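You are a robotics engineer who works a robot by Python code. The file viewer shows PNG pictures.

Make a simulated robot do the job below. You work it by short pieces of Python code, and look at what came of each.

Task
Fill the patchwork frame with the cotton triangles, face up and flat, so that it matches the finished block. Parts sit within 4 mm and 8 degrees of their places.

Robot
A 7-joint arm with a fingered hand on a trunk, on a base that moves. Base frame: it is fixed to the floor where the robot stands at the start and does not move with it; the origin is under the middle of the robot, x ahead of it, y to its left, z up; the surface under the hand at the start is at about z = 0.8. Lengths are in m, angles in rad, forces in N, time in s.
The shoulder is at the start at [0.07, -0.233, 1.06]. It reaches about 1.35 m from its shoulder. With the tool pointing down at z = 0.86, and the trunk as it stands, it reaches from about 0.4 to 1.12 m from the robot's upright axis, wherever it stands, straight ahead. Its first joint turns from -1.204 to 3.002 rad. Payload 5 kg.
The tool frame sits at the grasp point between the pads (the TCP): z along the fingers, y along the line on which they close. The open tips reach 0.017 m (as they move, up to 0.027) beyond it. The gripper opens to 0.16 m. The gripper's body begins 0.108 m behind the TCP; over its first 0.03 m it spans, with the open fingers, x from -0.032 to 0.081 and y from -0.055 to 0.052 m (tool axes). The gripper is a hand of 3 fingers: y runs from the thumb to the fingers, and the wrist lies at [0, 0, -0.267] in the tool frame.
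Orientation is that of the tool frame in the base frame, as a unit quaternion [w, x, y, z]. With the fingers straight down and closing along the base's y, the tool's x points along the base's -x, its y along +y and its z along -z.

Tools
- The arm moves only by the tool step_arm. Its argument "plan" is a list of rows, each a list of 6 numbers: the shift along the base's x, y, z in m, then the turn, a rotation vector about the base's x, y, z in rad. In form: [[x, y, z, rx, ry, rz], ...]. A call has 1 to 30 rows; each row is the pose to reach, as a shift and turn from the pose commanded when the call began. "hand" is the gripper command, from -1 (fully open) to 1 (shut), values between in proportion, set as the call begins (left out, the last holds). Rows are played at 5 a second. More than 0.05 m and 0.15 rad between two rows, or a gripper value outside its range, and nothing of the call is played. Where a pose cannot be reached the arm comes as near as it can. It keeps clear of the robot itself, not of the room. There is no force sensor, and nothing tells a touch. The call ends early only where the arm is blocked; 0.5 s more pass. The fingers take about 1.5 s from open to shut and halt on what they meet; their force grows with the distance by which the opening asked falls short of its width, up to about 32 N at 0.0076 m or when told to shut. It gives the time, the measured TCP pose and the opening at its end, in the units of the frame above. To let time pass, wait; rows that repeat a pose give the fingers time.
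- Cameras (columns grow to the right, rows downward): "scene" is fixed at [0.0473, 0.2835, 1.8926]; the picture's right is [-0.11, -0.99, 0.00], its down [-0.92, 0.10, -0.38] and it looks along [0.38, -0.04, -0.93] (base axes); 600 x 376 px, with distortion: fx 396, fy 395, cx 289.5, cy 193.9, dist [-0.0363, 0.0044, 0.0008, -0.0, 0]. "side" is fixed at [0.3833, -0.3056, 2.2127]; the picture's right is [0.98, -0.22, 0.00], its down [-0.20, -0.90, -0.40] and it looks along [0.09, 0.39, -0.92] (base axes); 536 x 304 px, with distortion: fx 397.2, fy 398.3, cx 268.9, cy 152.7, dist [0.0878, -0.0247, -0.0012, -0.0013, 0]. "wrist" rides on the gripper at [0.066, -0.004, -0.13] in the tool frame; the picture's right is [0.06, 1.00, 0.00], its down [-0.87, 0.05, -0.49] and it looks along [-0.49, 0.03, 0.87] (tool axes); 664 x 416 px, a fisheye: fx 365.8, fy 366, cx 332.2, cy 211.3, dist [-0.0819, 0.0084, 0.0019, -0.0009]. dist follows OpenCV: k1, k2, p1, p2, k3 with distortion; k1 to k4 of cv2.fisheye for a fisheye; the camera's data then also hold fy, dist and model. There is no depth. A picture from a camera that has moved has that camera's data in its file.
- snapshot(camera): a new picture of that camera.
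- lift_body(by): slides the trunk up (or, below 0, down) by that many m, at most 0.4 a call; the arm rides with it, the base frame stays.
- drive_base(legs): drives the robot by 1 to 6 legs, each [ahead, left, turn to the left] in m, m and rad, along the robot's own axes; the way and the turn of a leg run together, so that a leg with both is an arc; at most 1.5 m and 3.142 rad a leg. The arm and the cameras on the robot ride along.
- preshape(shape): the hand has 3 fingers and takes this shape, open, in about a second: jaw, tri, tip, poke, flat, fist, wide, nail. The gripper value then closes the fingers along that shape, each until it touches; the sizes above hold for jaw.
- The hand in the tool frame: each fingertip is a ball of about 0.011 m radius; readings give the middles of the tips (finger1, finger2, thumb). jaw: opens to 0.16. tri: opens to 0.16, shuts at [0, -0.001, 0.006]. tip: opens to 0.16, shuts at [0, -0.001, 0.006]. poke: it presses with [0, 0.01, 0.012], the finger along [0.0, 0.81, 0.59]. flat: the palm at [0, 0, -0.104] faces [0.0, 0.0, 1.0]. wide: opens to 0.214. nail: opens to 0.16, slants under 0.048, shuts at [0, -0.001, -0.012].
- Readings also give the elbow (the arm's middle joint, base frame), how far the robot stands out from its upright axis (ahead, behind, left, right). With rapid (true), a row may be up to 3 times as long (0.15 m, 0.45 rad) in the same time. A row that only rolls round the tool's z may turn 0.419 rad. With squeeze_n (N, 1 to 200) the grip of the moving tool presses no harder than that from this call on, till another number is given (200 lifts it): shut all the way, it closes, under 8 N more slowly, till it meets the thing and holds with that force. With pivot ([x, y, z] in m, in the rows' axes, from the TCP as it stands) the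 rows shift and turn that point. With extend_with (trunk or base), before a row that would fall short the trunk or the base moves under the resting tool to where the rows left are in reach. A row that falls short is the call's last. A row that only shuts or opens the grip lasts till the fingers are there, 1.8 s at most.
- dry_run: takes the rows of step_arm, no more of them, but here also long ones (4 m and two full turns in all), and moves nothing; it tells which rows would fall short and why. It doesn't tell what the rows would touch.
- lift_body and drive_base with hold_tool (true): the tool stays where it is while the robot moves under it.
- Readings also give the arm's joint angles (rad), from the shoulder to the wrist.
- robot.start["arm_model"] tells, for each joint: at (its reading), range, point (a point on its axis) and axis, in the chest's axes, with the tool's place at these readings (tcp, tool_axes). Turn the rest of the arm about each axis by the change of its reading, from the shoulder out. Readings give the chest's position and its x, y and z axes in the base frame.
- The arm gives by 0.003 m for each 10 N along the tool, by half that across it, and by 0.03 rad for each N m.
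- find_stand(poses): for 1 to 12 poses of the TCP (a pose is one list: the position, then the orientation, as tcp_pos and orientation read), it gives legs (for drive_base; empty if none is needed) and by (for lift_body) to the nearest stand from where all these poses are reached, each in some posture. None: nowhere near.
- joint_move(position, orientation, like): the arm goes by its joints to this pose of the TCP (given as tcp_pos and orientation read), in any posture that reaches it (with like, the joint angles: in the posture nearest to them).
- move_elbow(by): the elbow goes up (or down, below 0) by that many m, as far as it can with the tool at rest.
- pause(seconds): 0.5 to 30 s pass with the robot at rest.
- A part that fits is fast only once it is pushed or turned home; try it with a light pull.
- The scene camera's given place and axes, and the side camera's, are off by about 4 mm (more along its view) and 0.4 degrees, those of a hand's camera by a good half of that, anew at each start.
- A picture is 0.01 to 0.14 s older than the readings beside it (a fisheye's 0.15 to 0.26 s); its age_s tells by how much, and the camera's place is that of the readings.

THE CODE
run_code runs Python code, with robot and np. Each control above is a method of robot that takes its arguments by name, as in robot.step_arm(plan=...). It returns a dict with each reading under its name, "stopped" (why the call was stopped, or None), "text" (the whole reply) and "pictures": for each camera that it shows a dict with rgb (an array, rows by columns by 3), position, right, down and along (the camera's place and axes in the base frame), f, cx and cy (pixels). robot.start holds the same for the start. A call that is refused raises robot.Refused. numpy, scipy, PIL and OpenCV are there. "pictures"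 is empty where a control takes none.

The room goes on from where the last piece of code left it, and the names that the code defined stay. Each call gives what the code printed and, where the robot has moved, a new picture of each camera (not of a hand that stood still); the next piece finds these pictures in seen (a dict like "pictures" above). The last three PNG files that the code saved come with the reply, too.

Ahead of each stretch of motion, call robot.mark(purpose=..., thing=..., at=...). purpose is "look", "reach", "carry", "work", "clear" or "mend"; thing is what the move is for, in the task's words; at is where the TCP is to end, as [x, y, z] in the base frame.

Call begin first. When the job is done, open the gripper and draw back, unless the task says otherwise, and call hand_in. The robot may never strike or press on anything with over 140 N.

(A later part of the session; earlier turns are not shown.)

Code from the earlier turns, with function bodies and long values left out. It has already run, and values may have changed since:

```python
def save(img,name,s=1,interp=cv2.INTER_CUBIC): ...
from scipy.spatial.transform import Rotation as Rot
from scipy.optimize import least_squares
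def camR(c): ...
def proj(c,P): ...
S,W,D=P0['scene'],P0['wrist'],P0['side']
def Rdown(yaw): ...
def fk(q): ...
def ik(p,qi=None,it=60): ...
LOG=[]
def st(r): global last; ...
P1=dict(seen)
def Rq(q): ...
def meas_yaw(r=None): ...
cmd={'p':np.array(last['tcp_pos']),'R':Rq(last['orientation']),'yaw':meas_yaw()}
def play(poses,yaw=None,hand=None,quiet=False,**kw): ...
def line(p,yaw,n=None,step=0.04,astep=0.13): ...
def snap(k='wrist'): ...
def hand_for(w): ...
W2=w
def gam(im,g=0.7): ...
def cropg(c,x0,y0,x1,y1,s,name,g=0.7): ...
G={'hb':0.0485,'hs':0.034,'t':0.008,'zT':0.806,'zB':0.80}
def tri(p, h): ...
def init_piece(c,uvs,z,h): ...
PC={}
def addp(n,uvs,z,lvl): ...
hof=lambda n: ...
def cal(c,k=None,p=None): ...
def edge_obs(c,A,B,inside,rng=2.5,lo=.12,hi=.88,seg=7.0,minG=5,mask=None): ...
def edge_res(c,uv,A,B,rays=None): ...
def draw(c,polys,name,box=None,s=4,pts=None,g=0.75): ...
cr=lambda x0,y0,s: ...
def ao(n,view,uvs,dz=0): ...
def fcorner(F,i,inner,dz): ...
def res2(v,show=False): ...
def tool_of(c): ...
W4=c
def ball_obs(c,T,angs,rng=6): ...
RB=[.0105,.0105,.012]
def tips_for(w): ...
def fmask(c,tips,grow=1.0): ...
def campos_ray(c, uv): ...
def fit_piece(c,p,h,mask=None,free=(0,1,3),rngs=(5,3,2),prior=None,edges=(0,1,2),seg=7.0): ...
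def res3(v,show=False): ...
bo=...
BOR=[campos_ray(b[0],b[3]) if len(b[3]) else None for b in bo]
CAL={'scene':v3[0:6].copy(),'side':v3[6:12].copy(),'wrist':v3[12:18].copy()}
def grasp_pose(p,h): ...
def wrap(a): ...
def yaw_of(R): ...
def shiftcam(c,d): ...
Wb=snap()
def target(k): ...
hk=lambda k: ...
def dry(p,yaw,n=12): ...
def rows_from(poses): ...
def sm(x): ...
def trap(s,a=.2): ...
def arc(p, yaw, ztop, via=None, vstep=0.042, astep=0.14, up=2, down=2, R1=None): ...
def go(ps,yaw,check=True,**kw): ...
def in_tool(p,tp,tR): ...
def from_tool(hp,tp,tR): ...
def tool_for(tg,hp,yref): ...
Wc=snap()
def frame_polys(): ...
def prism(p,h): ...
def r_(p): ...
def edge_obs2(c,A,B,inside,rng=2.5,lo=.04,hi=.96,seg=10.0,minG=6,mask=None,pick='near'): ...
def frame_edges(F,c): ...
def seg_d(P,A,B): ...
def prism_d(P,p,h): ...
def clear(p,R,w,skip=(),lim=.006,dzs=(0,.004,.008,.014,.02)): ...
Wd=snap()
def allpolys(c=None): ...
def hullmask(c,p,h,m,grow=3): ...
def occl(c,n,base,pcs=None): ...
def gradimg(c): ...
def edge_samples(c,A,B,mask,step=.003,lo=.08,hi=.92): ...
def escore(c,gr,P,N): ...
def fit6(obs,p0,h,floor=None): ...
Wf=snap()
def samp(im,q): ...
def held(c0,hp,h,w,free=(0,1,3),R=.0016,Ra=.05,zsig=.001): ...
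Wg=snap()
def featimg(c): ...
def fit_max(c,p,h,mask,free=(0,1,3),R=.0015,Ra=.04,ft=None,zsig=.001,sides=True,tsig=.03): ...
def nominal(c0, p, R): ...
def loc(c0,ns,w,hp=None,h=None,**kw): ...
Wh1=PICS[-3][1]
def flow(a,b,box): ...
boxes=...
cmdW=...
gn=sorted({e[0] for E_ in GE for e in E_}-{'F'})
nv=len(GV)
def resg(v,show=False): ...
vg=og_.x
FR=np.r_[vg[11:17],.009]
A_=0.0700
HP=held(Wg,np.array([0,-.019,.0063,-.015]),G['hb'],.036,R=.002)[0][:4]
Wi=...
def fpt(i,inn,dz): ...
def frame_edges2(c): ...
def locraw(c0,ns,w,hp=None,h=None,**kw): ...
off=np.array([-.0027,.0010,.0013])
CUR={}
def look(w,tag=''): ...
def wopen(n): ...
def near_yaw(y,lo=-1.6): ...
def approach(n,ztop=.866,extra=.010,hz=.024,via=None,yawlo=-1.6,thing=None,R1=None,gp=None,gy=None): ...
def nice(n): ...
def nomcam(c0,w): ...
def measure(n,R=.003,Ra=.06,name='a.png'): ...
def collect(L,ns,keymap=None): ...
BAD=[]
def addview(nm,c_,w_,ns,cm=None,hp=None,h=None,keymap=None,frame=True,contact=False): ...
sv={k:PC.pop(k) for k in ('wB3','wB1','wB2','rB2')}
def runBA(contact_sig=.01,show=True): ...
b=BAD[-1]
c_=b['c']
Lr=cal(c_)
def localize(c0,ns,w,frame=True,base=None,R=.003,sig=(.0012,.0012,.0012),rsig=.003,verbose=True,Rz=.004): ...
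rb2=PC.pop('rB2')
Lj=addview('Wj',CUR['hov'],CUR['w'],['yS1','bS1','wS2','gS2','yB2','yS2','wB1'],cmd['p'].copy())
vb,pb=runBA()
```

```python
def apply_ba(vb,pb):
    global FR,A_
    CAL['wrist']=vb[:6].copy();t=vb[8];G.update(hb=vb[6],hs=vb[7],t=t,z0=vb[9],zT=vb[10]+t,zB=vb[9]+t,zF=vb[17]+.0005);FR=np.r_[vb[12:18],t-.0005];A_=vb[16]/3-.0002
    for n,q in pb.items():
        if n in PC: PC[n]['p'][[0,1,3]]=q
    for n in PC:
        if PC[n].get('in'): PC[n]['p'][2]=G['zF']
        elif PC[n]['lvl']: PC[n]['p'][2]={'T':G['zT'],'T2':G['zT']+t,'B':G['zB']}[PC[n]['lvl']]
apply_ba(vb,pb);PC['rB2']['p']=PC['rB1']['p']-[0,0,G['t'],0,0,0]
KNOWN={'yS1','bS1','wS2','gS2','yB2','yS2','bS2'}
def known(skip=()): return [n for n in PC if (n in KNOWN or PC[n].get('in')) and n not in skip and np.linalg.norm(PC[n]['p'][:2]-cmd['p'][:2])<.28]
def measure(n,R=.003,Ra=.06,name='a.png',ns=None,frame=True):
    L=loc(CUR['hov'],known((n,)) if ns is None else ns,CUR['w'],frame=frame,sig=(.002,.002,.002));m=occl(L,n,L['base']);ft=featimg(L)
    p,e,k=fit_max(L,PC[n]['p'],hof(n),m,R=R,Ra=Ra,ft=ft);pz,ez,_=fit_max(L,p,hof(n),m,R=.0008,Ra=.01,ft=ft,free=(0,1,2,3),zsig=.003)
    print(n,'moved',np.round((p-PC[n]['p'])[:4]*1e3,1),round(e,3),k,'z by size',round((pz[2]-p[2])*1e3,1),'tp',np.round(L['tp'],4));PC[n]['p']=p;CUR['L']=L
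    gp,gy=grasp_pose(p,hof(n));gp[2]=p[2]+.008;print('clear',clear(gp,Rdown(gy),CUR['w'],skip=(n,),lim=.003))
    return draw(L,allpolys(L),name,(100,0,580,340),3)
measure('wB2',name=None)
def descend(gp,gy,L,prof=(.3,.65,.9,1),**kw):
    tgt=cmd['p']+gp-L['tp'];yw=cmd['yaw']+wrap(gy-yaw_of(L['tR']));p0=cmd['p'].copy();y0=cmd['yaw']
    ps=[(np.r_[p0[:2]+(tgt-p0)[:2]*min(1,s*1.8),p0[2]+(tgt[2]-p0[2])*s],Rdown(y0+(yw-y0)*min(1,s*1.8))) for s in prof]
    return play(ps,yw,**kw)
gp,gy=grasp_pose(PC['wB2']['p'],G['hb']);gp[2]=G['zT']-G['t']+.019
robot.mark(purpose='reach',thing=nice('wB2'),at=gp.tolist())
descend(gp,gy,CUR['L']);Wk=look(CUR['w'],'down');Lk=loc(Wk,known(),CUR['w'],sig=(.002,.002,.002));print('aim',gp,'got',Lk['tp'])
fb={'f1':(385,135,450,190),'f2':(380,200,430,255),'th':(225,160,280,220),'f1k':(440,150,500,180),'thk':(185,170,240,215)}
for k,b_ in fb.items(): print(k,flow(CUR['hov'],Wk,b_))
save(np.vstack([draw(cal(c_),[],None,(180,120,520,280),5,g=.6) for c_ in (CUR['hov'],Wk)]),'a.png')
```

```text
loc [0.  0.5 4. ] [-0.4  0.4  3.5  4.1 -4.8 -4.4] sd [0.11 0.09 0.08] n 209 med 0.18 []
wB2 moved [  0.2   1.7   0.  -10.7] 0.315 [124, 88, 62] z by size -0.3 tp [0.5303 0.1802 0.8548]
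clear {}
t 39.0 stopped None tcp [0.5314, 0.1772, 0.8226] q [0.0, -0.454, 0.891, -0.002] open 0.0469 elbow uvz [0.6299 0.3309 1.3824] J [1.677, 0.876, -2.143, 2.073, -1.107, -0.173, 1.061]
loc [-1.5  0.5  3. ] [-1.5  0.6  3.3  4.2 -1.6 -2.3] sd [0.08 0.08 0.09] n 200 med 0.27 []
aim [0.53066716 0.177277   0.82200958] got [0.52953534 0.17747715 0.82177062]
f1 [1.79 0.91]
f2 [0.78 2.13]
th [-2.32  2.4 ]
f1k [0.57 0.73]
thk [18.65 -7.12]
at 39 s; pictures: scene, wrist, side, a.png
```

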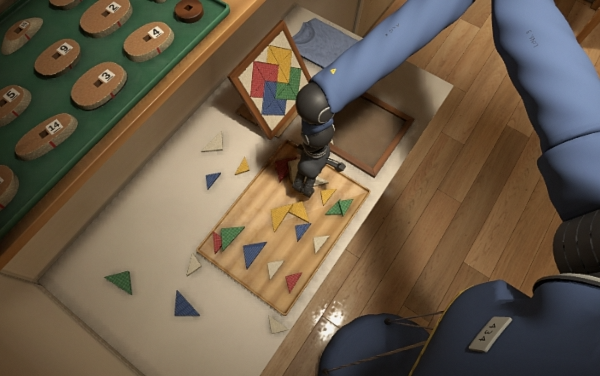

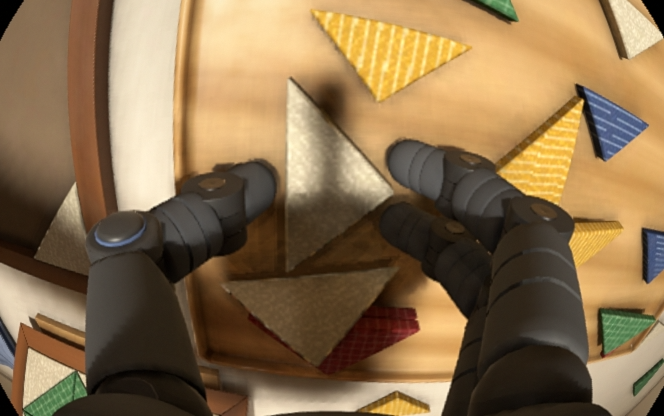

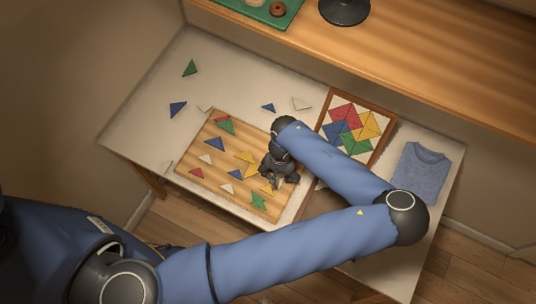

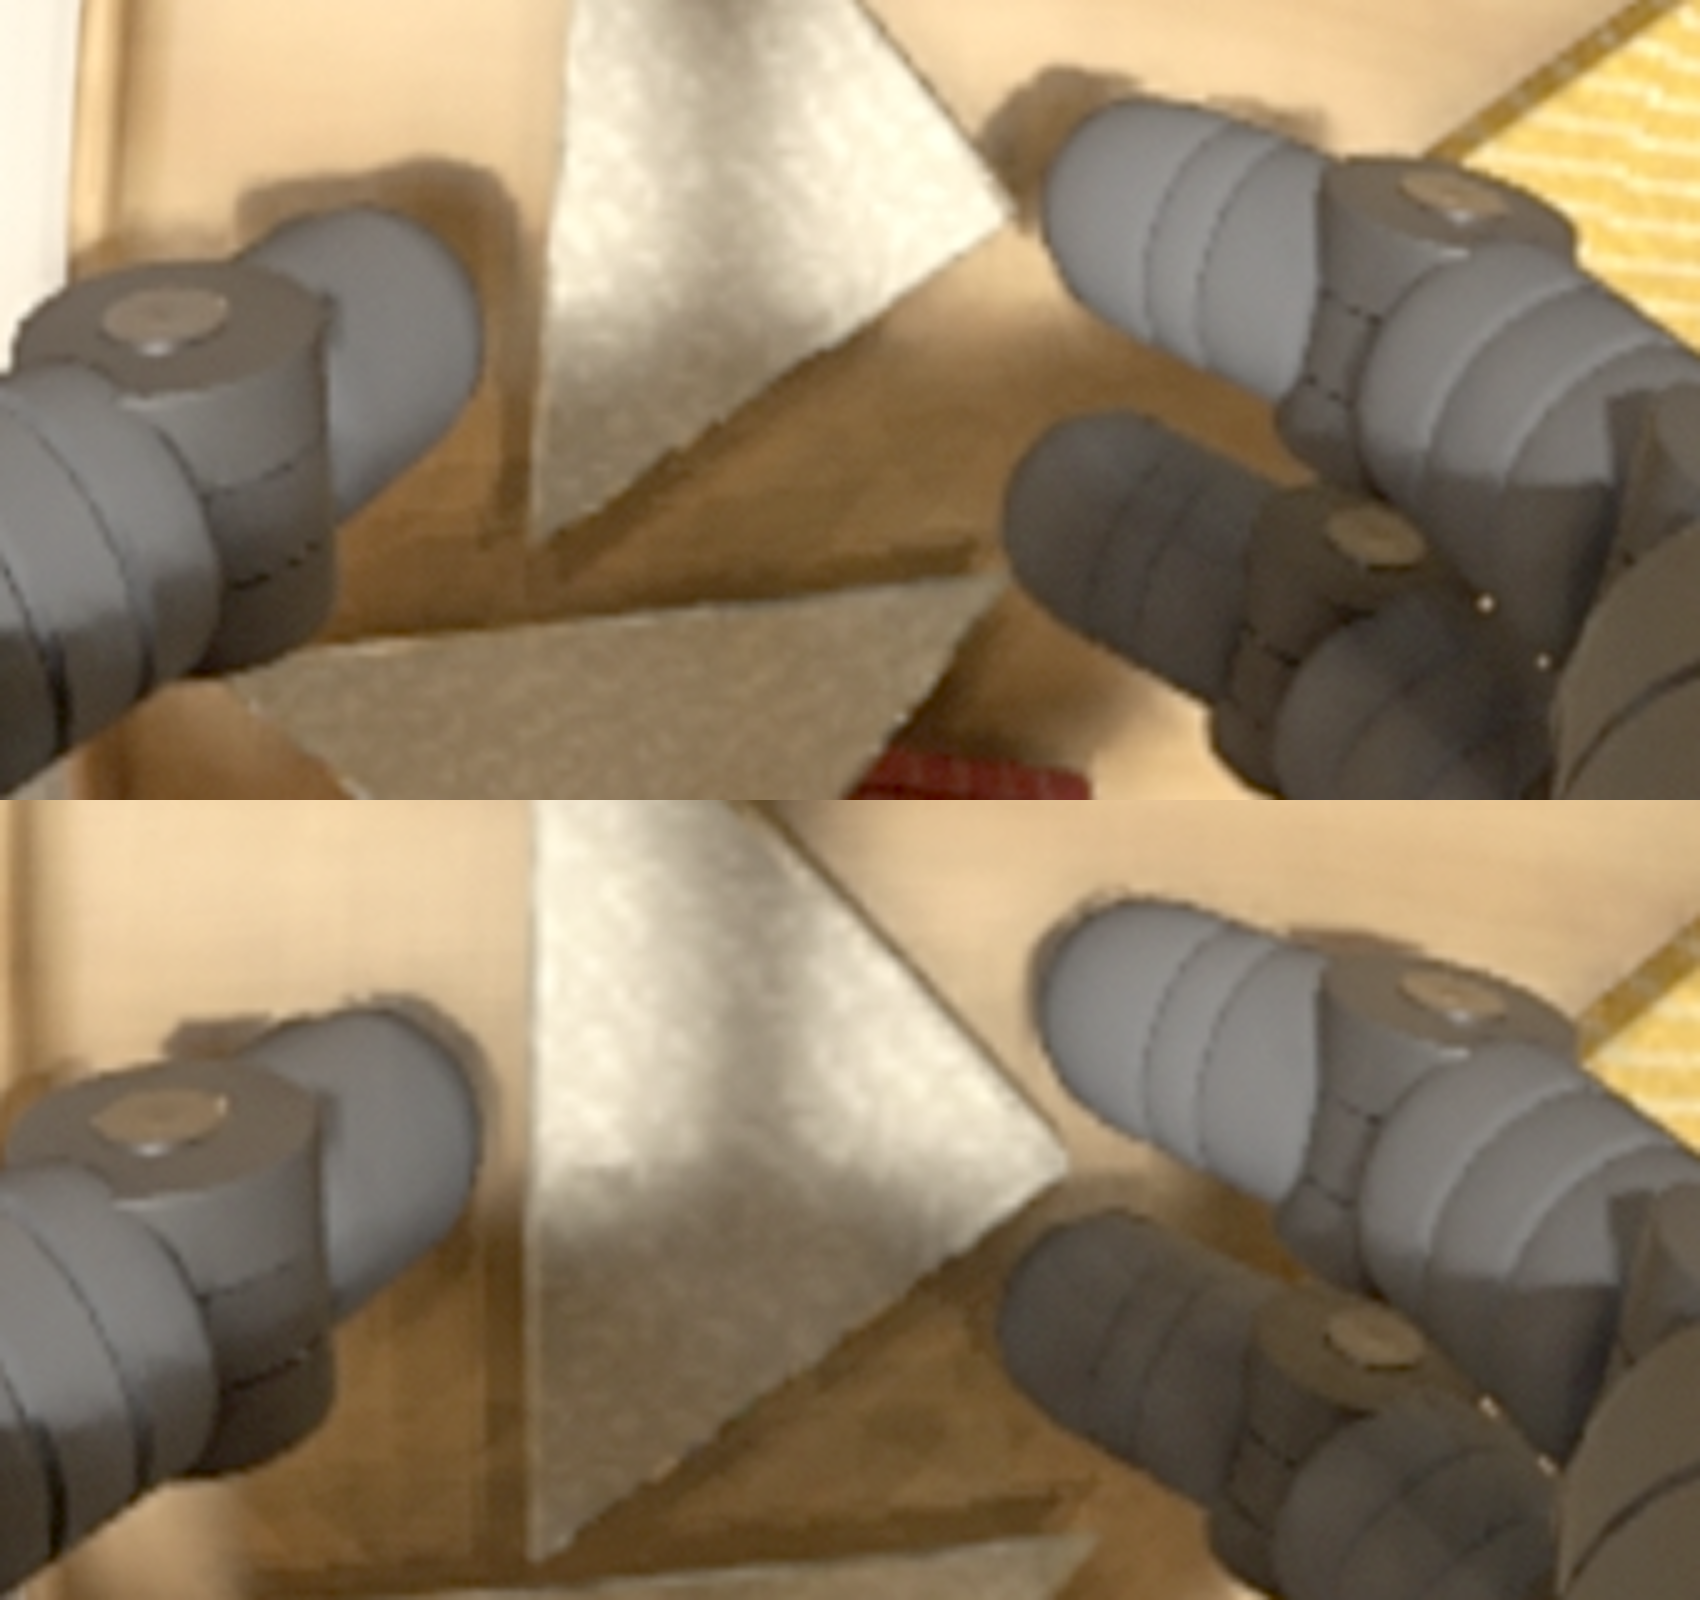

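```python
r=play([(cmd['p'],cmd['R'])],hand=1,squeeze_n=1.5);print(r['fingertips']);c0=look(.0365,'closed')
robot.mark(purpose='carry',thing=nice('wB2'),at=(Lk['tp']+[0,0,.005]).tolist())
r=play(line(cmd['p']+[0,0,.005],cmd['yaw'],n=2)+[(cmd['p']+[0,0,.006],cmd['R'])],cmd['yaw']);print(r['fingertips']);c1=look(.0365,'lift')
for c_ in (c0,c1):
    h,e,im=held(c_,np.array([0,-.0187,.0085,0]),G['hb'],.036,free=(0,1,2,3),zsig=.003);print(np.round(h*1e3,1),e)
for k in ('held top','held bottom'): print(k,flow(c0,c1,boxes[k]))
print(flow(c0,c1,(295,110,330,170)),flow(c0,c1,(300,200,330,235)))
save(np.hstack([draw(cal(c_),[],None,(260,60,420,290),5,g=.7) for c_ in (c0,c1)]),'a.png')
```

```text
t 39.9 stopped None tcp [0.5305, 0.1776, 0.824] q [0.001, -0.454, 0.891, -0.003] open 0.039 elbow uvz [0.63   0.3307 1.3817] J [1.677, 0.873, -2.143, 2.072, -1.11, -0.175, 1.065]
[[0.0149, 0.0278, 0.0064], [-0.0153, 0.0297, 0.0061], [0.0001, -0.0319, 0.0053]]
t 41.0 stopped None tcp [0.5316, 0.1766, 0.8242] q [-0.001, -0.454, 0.891, -0.001] open 0.0326 elbow uvz [0.6319 0.3299 1.3807] J [1.679, 0.878, -2.142, 2.075, -1.11, -0.171, 1.063]
[[0.0146, 0.0248, 0.0065], [-0.0152, 0.0272, 0.0073], [0.0001, -0.0295, 0.0052]]
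[ -0.1 -19.    9.1  -8.9   0.    0. ] 0.311
[ -0.5 -19.5   9.3  -2.9   0.    0. ] 0.288
held top [-1.65  0.45]
held bottom [-0.34 -0.61]
[-1.46  0.11] [-1.52 -0.36]
at 41 s; pictures: scene, wrist, side, a.png
```

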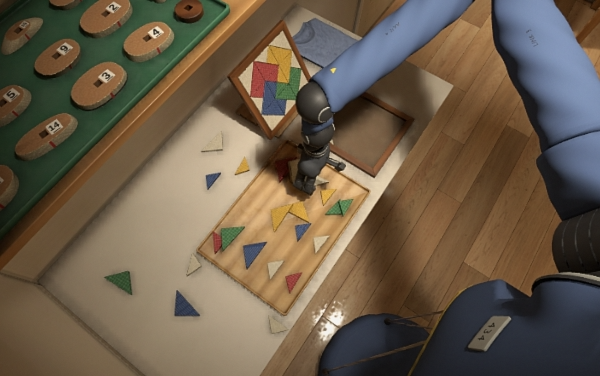

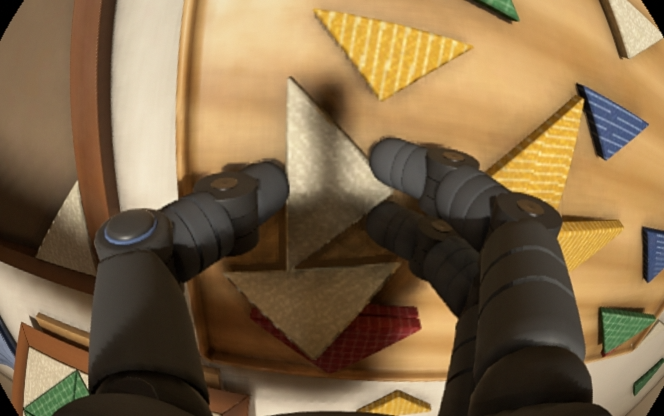

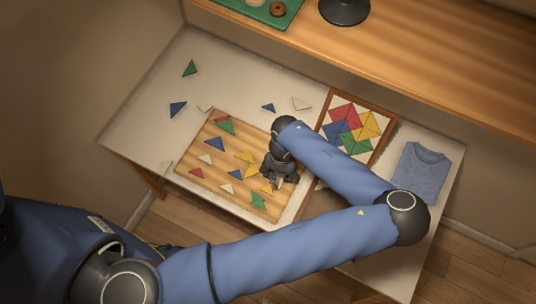

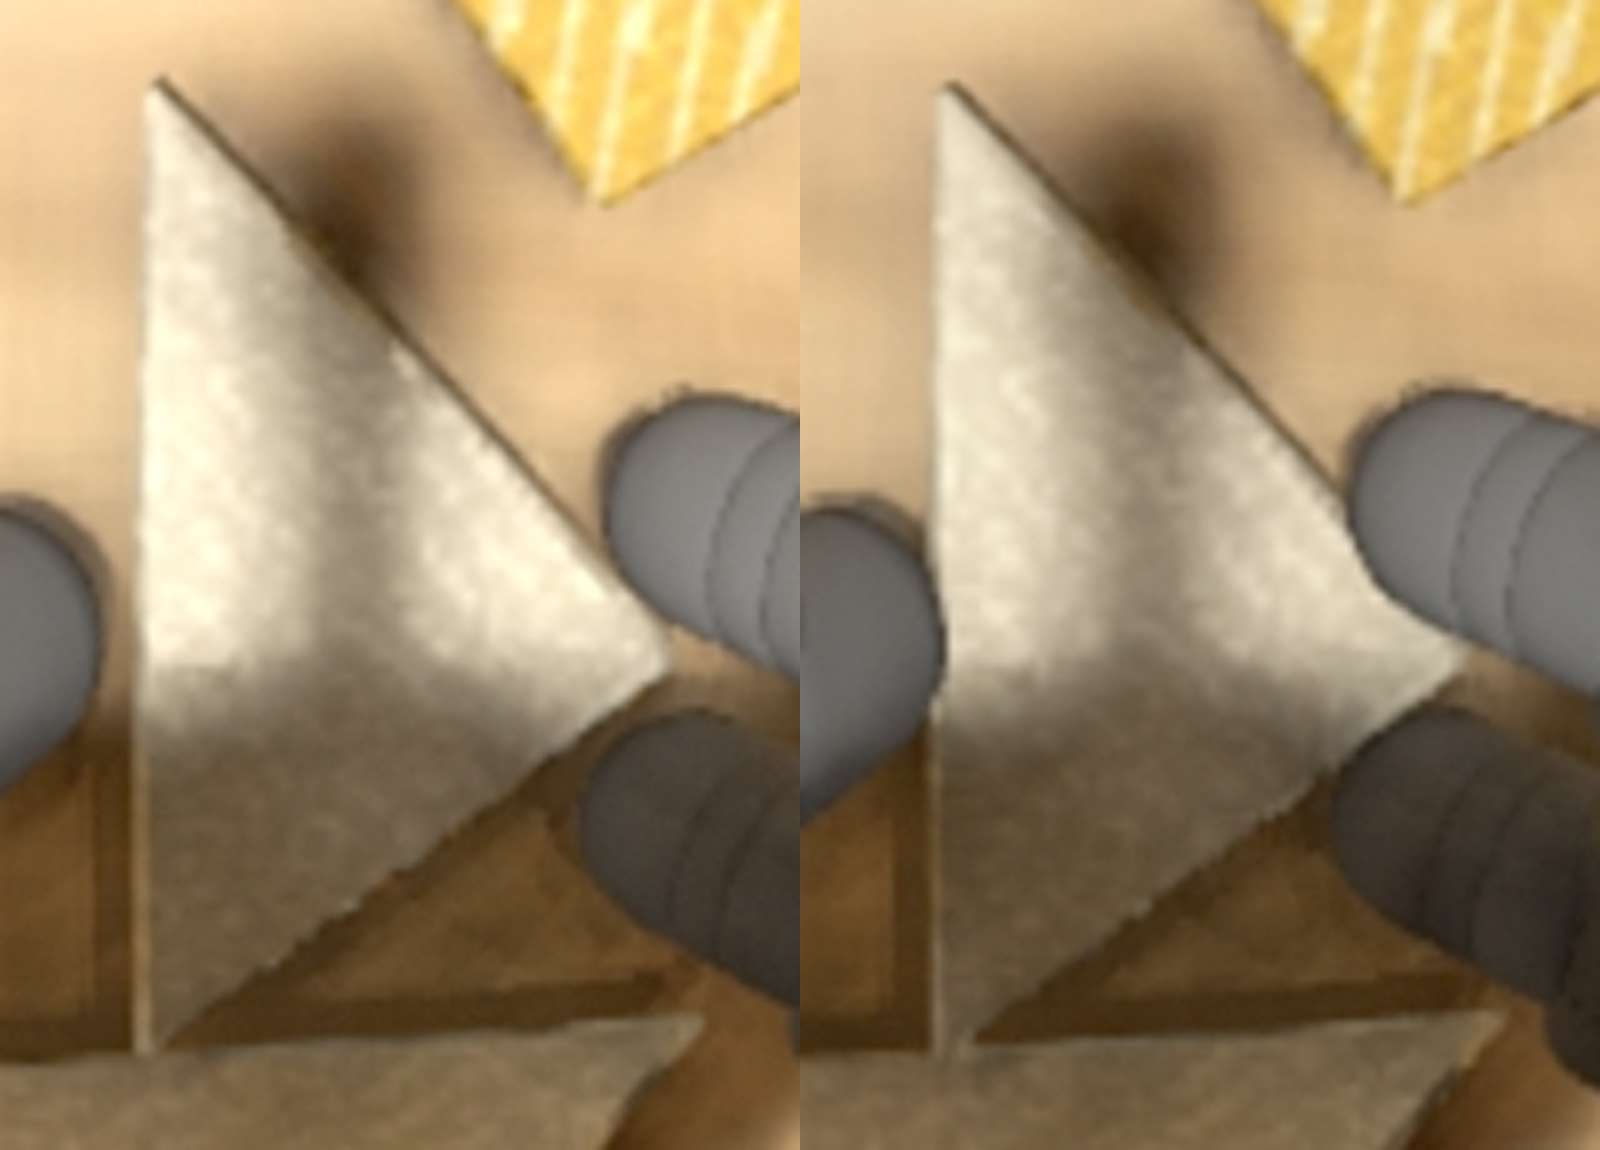

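```python
c2=seen['wrist']
for c_ in (Wk,c0,c1,c2):
    L_=locraw(c_,known(),.036,sig=(.002,.002,.002),verbose=False);print(np.round(L_['tp'],4),np.round(L_['tR'][:2,2]*1e3,1),'raw',np.round(tool_of(c_)[0],4),c_['age_s'])
print(cmd['p'])
for r in LOG[-5:]: print(r['time_s'],r['tcp_pos'],r['chest position'],r['trunk travel left (down, up)'],r['joint angles'],np.round(fk(np.array(r['joint angles']))[0],4))
print(last['text'])
save(np.hstack([draw(cal(c_),[],None,(240,110,460,290),4,g=.7) for c_ in (c1,c2)]),'a.png')
```

```text
[0.5295 0.1775 0.8218] [1.5 3.8] raw [0.5299 0.1771 0.8222] 0.219
[0.5304 0.1776 0.8218] [3.7 3.6] raw [0.5319 0.1778 0.8228] 0.216
[0.5306 0.1772 0.8227] [1.  2.6] raw [0.5308 0.1772 0.8234] 0.228
[0.5306 0.1772 0.8227] [1.  2.6] raw [0.5308 0.1772 0.8234] 0.228
[0.53373731 0.17589514 0.82320304]
35.3 [0.6906, 0.1197, 0.8325] [-0.0831, -0.0925, 1.3673] [-0.755, 0.185] [1.67, 1.065, -2.093, 1.857, -1.14, -0.08, 1.543] [ 0.6606 -0.4562 -0.5257]
38.0 [0.5305, 0.179, 0.8527] [-0.0849, -0.0903, 1.3623] [-0.755, 0.185] [1.714, 0.883, -2.128, 2.098, -1.141, -0.145, 1.012] [ 0.6028 -0.2956 -0.5041]
39.0 [0.5314, 0.1772, 0.8226] [-0.0855, -0.0919, 1.36] [-0.755, 0.185] [1.677, 0.876, -2.143, 2.073, -1.107, -0.173, 1.061] [ 0.6022 -0.2975 -0.5308]
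39.9 [0.5305, 0.1776, 0.824] [-0.0854, -0.0921, 1.3599] [-0.755, 0.185] [1.677, 0.873, -2.143, 2.072, -1.11, -0.175, 1.065] [ 0.6029 -0.2976 -0.5308]
41.0 [0.5316, 0.1766, 0.8242] [-0.0833, -0.0918, 1.3609] [-0.755, 0.185] [1.679, 0.878, -2.142, 2.075, -1.11, -0.171, 1.063] [ 0.6016 -0.2982 -0.5292]
time_s: 41.0
tcp_pos: [0.5316, 0.1766, 0.8242]
orientation: [-0.001, -0.454, 0.891, -0.001]
opening: 0.0326
shape: jaw
fingertips: [[0.0146, 0.0248, 0.0065], [-0.0152, 0.0272, 0.0073], [0.0001, -0.0295, 0.0052]]
joint angles: [1.679, 0.878, -2.142, 2.075, -1.11, -0.171, 1.063]
elbow: [0.6939, -0.1632, 1.3807]
joints allow a turn about the tool's z of: [1.92, -4.014]
trunk travel left (down, up): [-0.755, 0.185]
robot x, y, heading: [-0.0914, -0.0874, 0.863]
stands out: [0.693, 0.28, 0.28, 0.747]
chest position: [-0.0833, -0.0918, 1.3609]
chest axes: [[0.6468, 0.7626, -0.004], [-0.7626, 0.6468, 0.0046], [0.0061, 0.0001, 1.0]]
at 41 s; pictures: a.png
```

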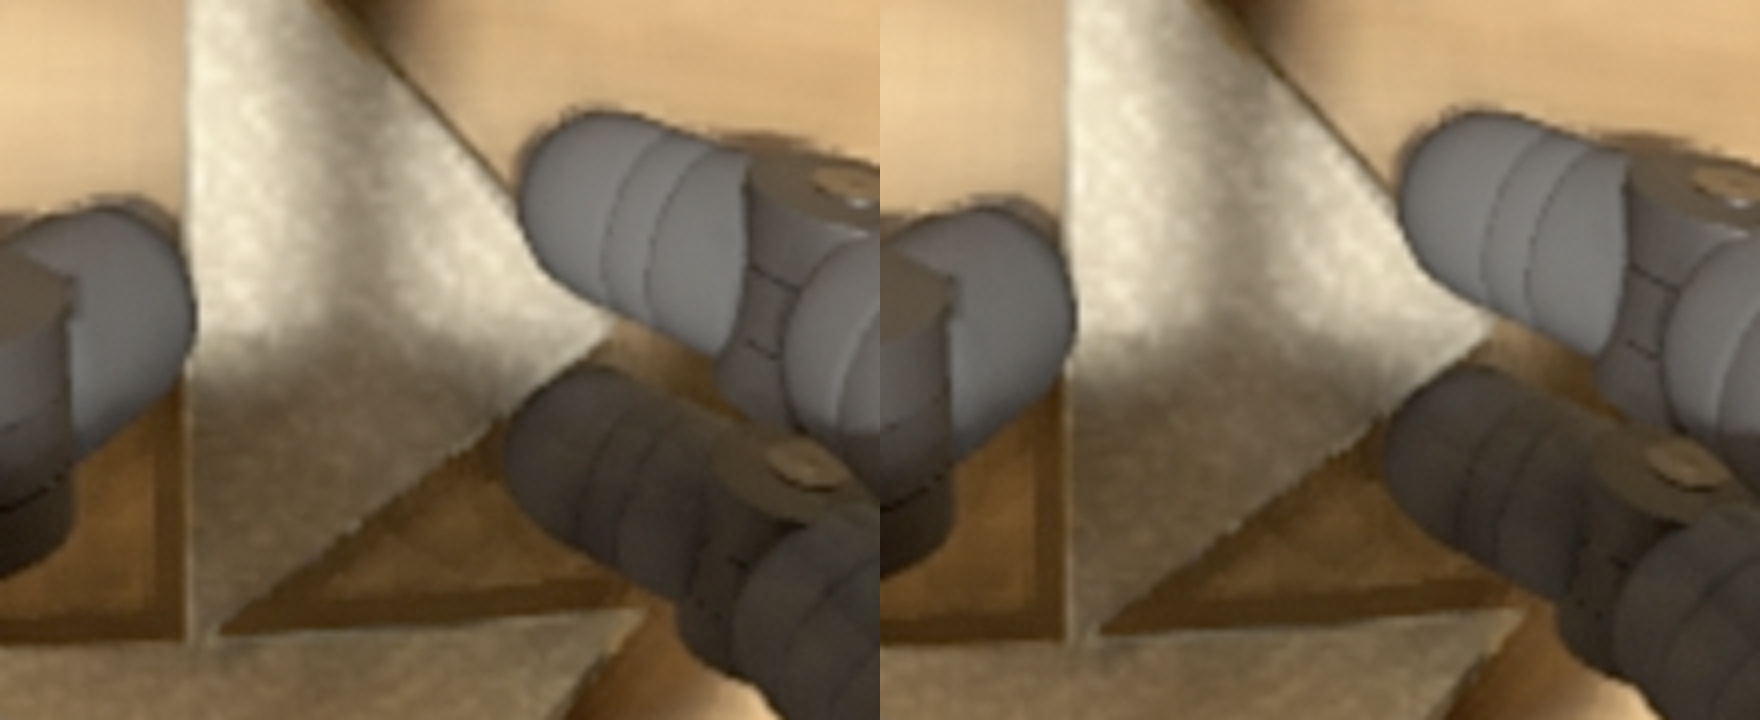

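```python
r=st(robot.pause(seconds=0.5));c3=look(.033,'rest')
L_=locraw(c3,known(),.033,sig=(.002,.002,.002));print(np.round(L_['tp'],4),cmd['p'])
rb2=PC.pop('rB2')
addview('Wk',Wk,.0465,['yS1','bS1','wS2','yB2','wB1','wB2'],None,contact='T')
addview('Wl',c3,.033,['yS1','bS1','wS2','yB2','wB1'],cmd['p'].copy());PC['rB2']=rb2
import inspect
for b in BAD:
    b['loose']=b['nm'] in('W2','Wc','Wd','Wg','Wj')
    if b['loose']: b['cm']=None
def runBA(contact_sig=.0003,show=True):
    PP={}
    for b in BAD: PP.update(b['P'])
    gn=sorted(PP);nv=len(BAD);NG=23
    tts=[tool_of(b['c']) for b in BAD]
    def view_res(v,vi):
        b=BAD[vi];cp=v[:6];hb,hs,t,z0,zT0,zF0=v[6:12];F=np.r_[v[12:18],0];of=v[18:21];x=v[NG+6*vi:NG+6*vi+6];pp=v[NG+6*nv:].reshape(-1,3)
        cc=cal(b['c'],'wrist',cp);tp,tR=tts[vi];Rd=Rot.from_rotvec(x[3:]).as_matrix();Rc=camR(cc)@Rd.T;c2={'position':tp+x[:3]+Rd@(cc['position']-tp),'f':cc['f']};tp2=tp+x[:3];tR2=Rd@tR;r=[]
        for n,i,d,uv,rc in b['E']:
            if n=='F':
                A,B=fcorner(F,i,d[0],0),fcorner(F,(i+1)%4,d[0],0)
                if d[1]: A[2]=B[2]=zF0 if d[0] else z0
                elif not d[0]: A[2]=B[2]=F[5]+v[21]
                sg=.3 if d[1] else .2
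            else:
                q=pp[gn.index(n)];z={'T':zT0+t,'T2':zT0+2*t,'B':z0+t,'F':zF0+t}[PP[n][1]]-d*t;X=tri([q[0],q[1],z,q[2]],hb if n[1]=='B' else hs);A,B=X[i],X[(i+1)%3];sg=.5 if d else .35
            e=edge_res(c2,uv,A,B,rc@Rc);r.append(e/sg/np.sqrt(max(1,len(e)/3)))
        lo=b.get('loose');r+=[x[:3]/(.004 if lo else .0012),x[3:]/(.006 if lo else .003),tR2[:2,2]/(.006 if lo else .003)]
        if b['cm'] is not None: r.append((tp2-b['cm']-of)/.0008)
        if b['contact']=='T': r.append(np.full(4,(tp2[2]-.0168-zT0)/contact_sig/2))
        elif b['contact']: r.append([(tp2[2]-.017-F[5]-v[22])/contact_sig])
        return np.concatenate(r),tp2,tR2
    def glob(v):
        cp=v[:6];r=[]
        for (c,T,i,q),rc in zip(bo,BOR):
            if len(q)<8: continue
            cc=cal(c,'wrist',cp);p,R=tool_of(c);e=(np.linalg.norm(np.cross(rc@camR(cc),p+R@T-cc['position']),axis=1)-RB[i])*1e3;r.append(e/(0.3*np.sqrt(len(e)/3)))
        return np.concatenate(r+[cp[:3]/np.array([.002,.002,.004]),cp[3:]/.004,[v[21]/.001,v[22]/.002]])
    v=np.r_[CAL['wrist'],G['hb'],G['hs'],G['t'],G['z0'],G['zT']-G['t'],G['zF']-G['t'],FR[:6],off,0,0,np.ravel([b['x'] for b in BAD]),np.array([PP[n][0][[0,1,3]] for n in gn]).ravel()]
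    def full(v): return np.concatenate([view_res(v,i)[0] for i in range(nv)]+[glob(v)])
    def jac(v):
        bl=[]
        for vi in range(nv):
            r0=view_res(v,vi)[0];J=np.zeros((len(r0),len(v)));idx=list(range(NG))+list(range(NG+6*vi,NG+6*vi+6))+[NG+6*nv+3*gn.index(n)+k for n in BAD[vi]['P'] for k in range(3)]
            for j in idx:
                u=v.copy();u[j]+=1e-6;J[:,j]=(view_res(u,vi)[0]-r0)/1e-6
            bl.append(J)
        r0=glob(v);J=np.zeros((len(r0),len(v)))
        for j in list(range(6))+[21,22]:
            u=v.copy();u[j]+=1e-6;J[:,j]=(glob(u)-r0)/1e-6
        return np.vstack(bl+[J])
    for it in range(9):
        r=full(v);J=jac(v);w=1/(1+(r/1.0)**2)**(0 if it==0 else .5 if it<4 else .7);H=J.T@(J*w[:,None])+np.eye(len(v))*1e2;v=v-np.linalg.solve(H,J.T@(w*r))
    sd=np.sqrt(np.diag(np.linalg.inv(H)))
    if show:
        for vi,b in enumerate(BAD):
            r,tp2,tR2=view_res(v,vi);print(b['nm'],np.round(v[NG+6*vi:NG+6*vi+6]*1e3,1),'tilt',np.round(tR2[:2,2]*1e3,1),np.round((tp2-b['cm'])*1e3,1) if b['cm'] is not None else '',np.round(tp2,4),round(float(np.median(np.abs(r))),2))
    for a,b,nm in ((0,6,'cam'),(6,12,'hb hs t z0 zT0 zF0'),(12,18,'frame'),(18,23,'off,outer dz,crown')): print(nm,np.round(v[a:b]*1e3,2).tolist(),np.round(sd[a:b]*1e3,2))
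    return v,{n:v[NG+6*nv+3*i:NG+6*nv+3*i+3] for i,n in enumerate(gn)}
vb,pb=runBA()
```

```text
t 41.5 stopped None tcp [0.5317, 0.1765, 0.8242] q [-0.001, -0.454, 0.891, 0.0] open 0.0321 elbow uvz [0.6319 0.3299 1.3807] J [1.679, 0.878, -2.142, 2.075, -1.11, -0.171, 1.063]
loc [-0.5  0.   0. ] [-0.5  0.1 -0.2  4.5 -3.  -3.4] sd [0.09 0.08 0.09] n 201 med 0.28 []
[0.5304 0.1771 0.8232] [0.53373731 0.17589514 0.82320304]
Wk loc [ 0.   0.5 -1. ] [-0.3  0.4 -0.5  6.1 -1.6 -3.2] sd [0.09 0.09 0.09] n 238 med 0.36 []
Wl loc [-0.5  0.   0. ] [-0.5  0.1 -0.2  2.9 -2.8 -3.4] sd [0.1  0.08 0.09] n 192 med 0.28 []
W0 [-0.1  1.1  0.2 -2.1 -3.4 -0. ] tilt [ 2.  -0.9]  [0.5858 0.1642 1.1031] 0.31
W1 [-0.   1.3 -0.6 -1.9 -3.1 -2.1] tilt [ 0.3 -0.8]  [0.5854 0.1694 1.1024] 0.33
W2 [ 1.3 -0.9 -0.3  1.3  4.6  0.9] tilt [-2.5  0.7]  [0.4819 0.346  0.9012] 0.53
W4 [ 0.5 -2.1  1.3 -1.3  2.2  2.1] tilt [-0.6 -1. ] [-2.7 -0.8  2. ] [0.481  0.3396 0.8405] 0.58
Wb [ 0.4 -1.9  0.6  0.3  1.3  2.5] tilt [-1.5 -1.2] [-2.3 -0.1  2.5] [0.4808 0.3447 0.8238] 0.5
Wc [-0.1  0.3  0.2  1.4 -0.2  0.6] tilt [-0.4  1.4]  [0.6895 0.1178 0.8385] 0.28
Wd [-1.9 -1.8  0.   5.5 -0.6  2. ] tilt [5.7 1.8]  [0.5282 0.1969 0.8577] 0.54
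Wf [ 0.  -0.5 -0.3  6.7  0.6  6.4] tilt [3.1 3.4]  [0.5261 0.1949 0.8292] 0.56
Wg [ 1.6 -1.   0.2 -0.1  2.1  1.7] tilt [-1.9  1. ]  [0.6902 0.1175 0.8343] 0.24
Wh1 [-0.3 -0.3 -0.3 -0.8  1.8  1.1] tilt [-0.6  1.3]  [0.6913 0.1189 0.832 ] 0.26
Wi [-0.6  0.4 -0.3  1.4  4.6 -0.7] tilt [-3.7  1.5]  [0.6909 0.1196 0.8315] 0.29
Wj [ 0.9  0.3  4.6  4.1 -2.  -7.4] tilt [4.3 2.7]  [0.5306 0.1802 0.8549] 0.33
Wk [ 0.   0.6 -0.3  3.3 -1.4 -3.7] tilt [0.4 0.8]  [0.53   0.1777 0.8219] 0.33
Wl [-0.1  0.2  0.   1.7 -1.9 -3.3] tilt [-0.3  0.5] [-2.9  1.4  0.2] [0.5308 0.1773 0.8234] 0.34
cam [0.65, -0.58, -5.08, -0.41, 1.01, 1.67] [0.21 0.18 0.2  0.97 1.09 0.99]
hb hs t z0 zT0 zF0 [47.9, 33.45, 10.1, 798.89, 804.3, 802.54] [0.14 0.09 0.08 0.66 0.59 0.73]
frame [699.81, -0.04, -711.02, 250.95, 211.68, 812.34] [0.65 0.66 1.59 0.6  0.51 0.63]
off,outer dz,crown [-2.63, -0.05, 1.9, -0.13, 2.34] [0.65 0.81 0.74 0.05 0.48]
at 41 s; pictures: scene, wrist, side
```

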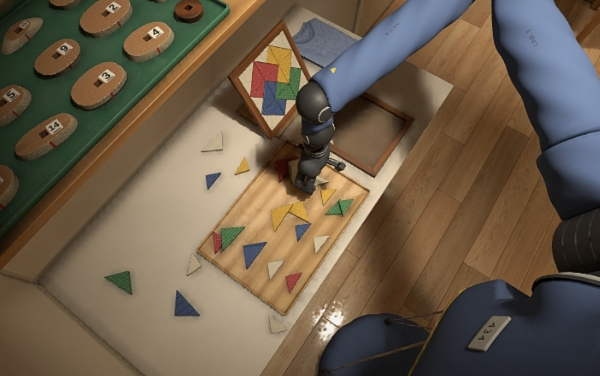

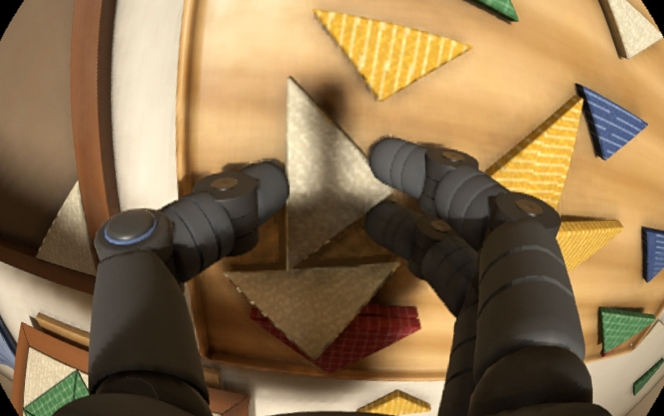

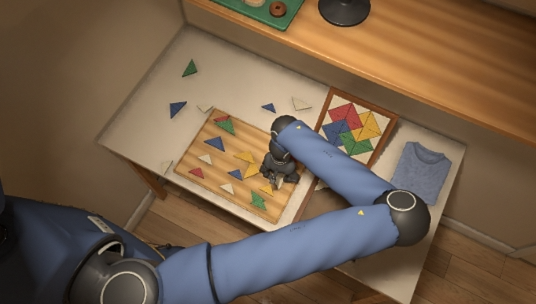

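```python
apply_ba(vb,pb);PC['rB2']['p']=PC['rB1']['p']-[0,0,G['t'],0,0,0]
print(last['fingertips'])
ims=[]
for c_,tips,z_ in ((c3,last['fingertips'],.009),(Wg,[[0.0146,0.0284,0.0059],[-0.0147,0.0284,0.0056],[0.0004,-0.0299,0.0052]],.0063),(Wb,[[0.0154,0.0261,0.0055],[-0.0158,0.029,0.0055],[-0.0002,-0.0283,0.0052]],.0095)):
    h,e,im=held(c_,np.array([0,-.019,z_,0]),G['hb'],.033,free=(0,1,2,3),zsig=.003);print(np.round(h*1e3,1),e)
    tp,tR=tool_of(c_);cc=cal(c_);po=[tri(from_tool(h,tp,tR),G['hb'])]
    for T,rr in zip(tips,RB):
        X=tp+tR@np.array(T);d=X-cc['position'];d/=np.linalg.norm(d);e1=np.cross(d,[0,1,.1]);e1/=np.linalg.norm(e1);e2=np.cross(d,e1);an=np.linspace(0,2*np.pi,30)
        po.append(X+rr*(np.cos(an)[:,None]*e1+np.sin(an)[:,None]*e2))
    ims.append(draw(cc,po,None,(225,125,445,270),5,g=.6))
save(np.vstack(ims),'a.png')
```

```text
[[0.0146, 0.0248, 0.0065], [-0.0152, 0.0272, 0.0073], [0.0001, -0.0295, 0.0052]]
[ -0.2 -19.6   9.1  -0.5   0.    0. ] 0.28
[ -0.8 -19.5   6.4 -16.3   0.    0. ] 0.373
[ -0.5 -18.6   9.8   2.1   0.    0. ] 0.247
at 41 s; pictures: none, as the robot has not moved
```

View /workdir/runs/start0/a.png

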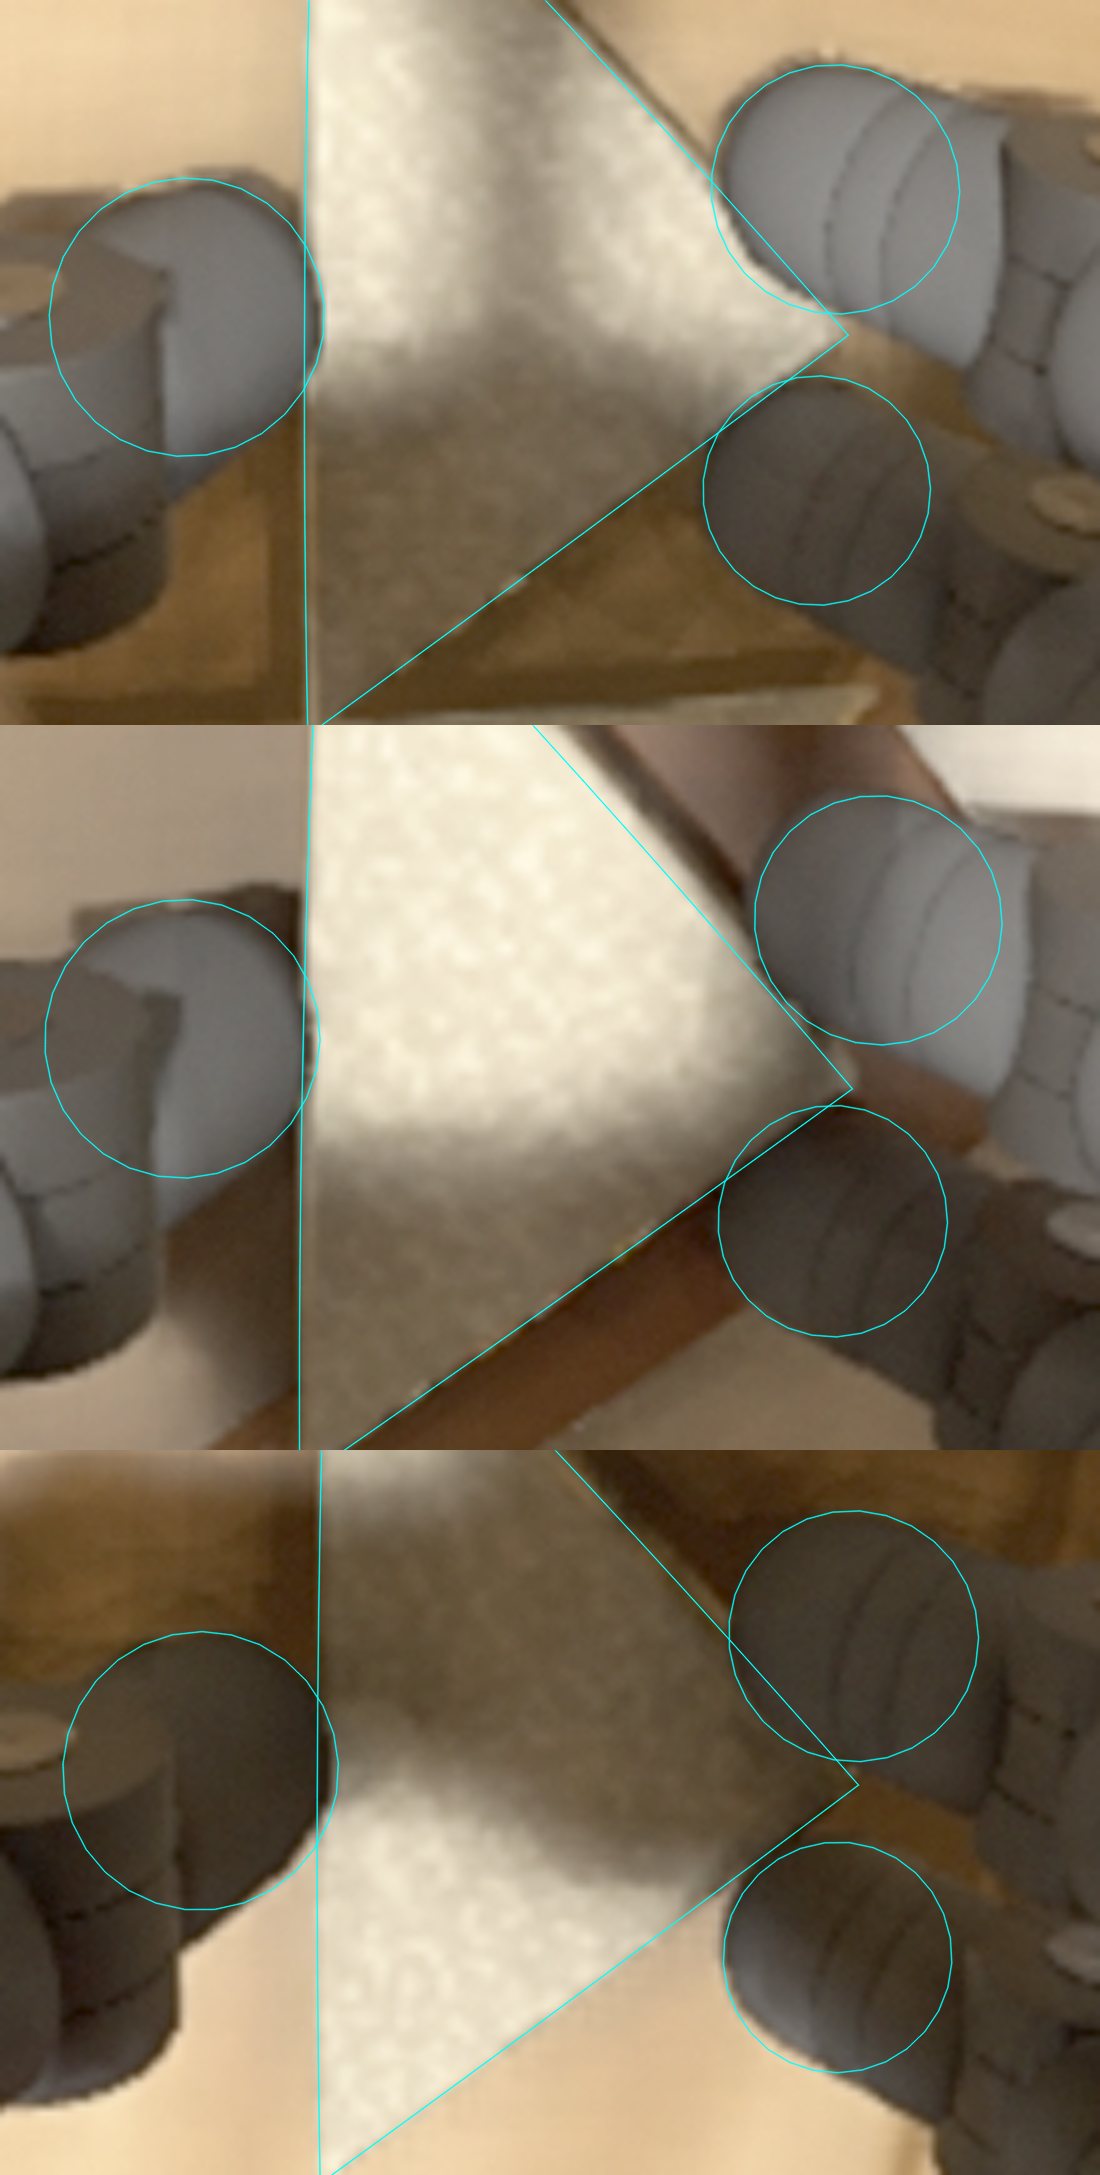

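```python
robot.mark(purpose='mend',thing=nice('wB2'),at=[.5308,.1773,.8218])
p=cmd['p'].copy();R=cmd['R']
r=play([(p,R),(p-[0,0,.001],R),(p-[0,0,.0017],R),(p-[0,0,.0017],R)],hand=hand_for(.042));print(r['fingertips'])
c0=look(.042,'down');L_=locraw(c0,known(),.042,sig=(.002,.002,.002));print(L_['tp'])
r=play([(cmd['p'],R)]*2,hand=1,squeeze_n=1);print(r['fingertips'])
c1=look(.036,'closed');h,e,im=held(c1,np.array([0,-.019,.0078,0]),G['hb'],.036,free=(0,1,2,3),zsig=.003);print(np.round(h*1e3,1),e)
save(np.hstack([draw(cal(c_),[],None,(240,60,460,290),4,g=.7) for c_ in (c0,c1)]),'b.png')
```

```text
t 43.0 stopped None tcp [0.5313, 0.176, 0.8254] q [-0.001, -0.456, 0.89, 0.0] open 0.0411 elbow uvz [0.6319 0.3299 1.3807] J [1.677, 0.878, -2.142, 2.073, -1.108, -0.171, 1.059]
[[0.0149, 0.0325, 0.0071], [-0.0148, 0.031, 0.007], [0.0001, -0.0343, 0.0048]]
loc [-1.5  1.   0. ] [-1.7  1.  -0.   5.  -2.7 -2.9] sd [0.09 0.1  0.09] n 201 med 0.22 []
[0.52994321 0.17751666 0.82290417]
t 43.9 stopped None tcp [0.5318, 0.176, 0.825] q [-0.001, -0.454, 0.891, -0.001] open 0.0334 elbow uvz [0.6303 0.3285 1.3802] J [1.677, 0.876, -2.142, 2.073, -1.11, -0.173, 1.063]
[[0.0149, 0.0275, 0.0054], [-0.0148, 0.0266, 0.0064], [-0.0002, -0.0293, 0.005]]
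[  0.3 -19.5   9.9  -2.4   0.    0. ] 0.311
at 44 s; pictures: scene, wrist, side, b.png
```

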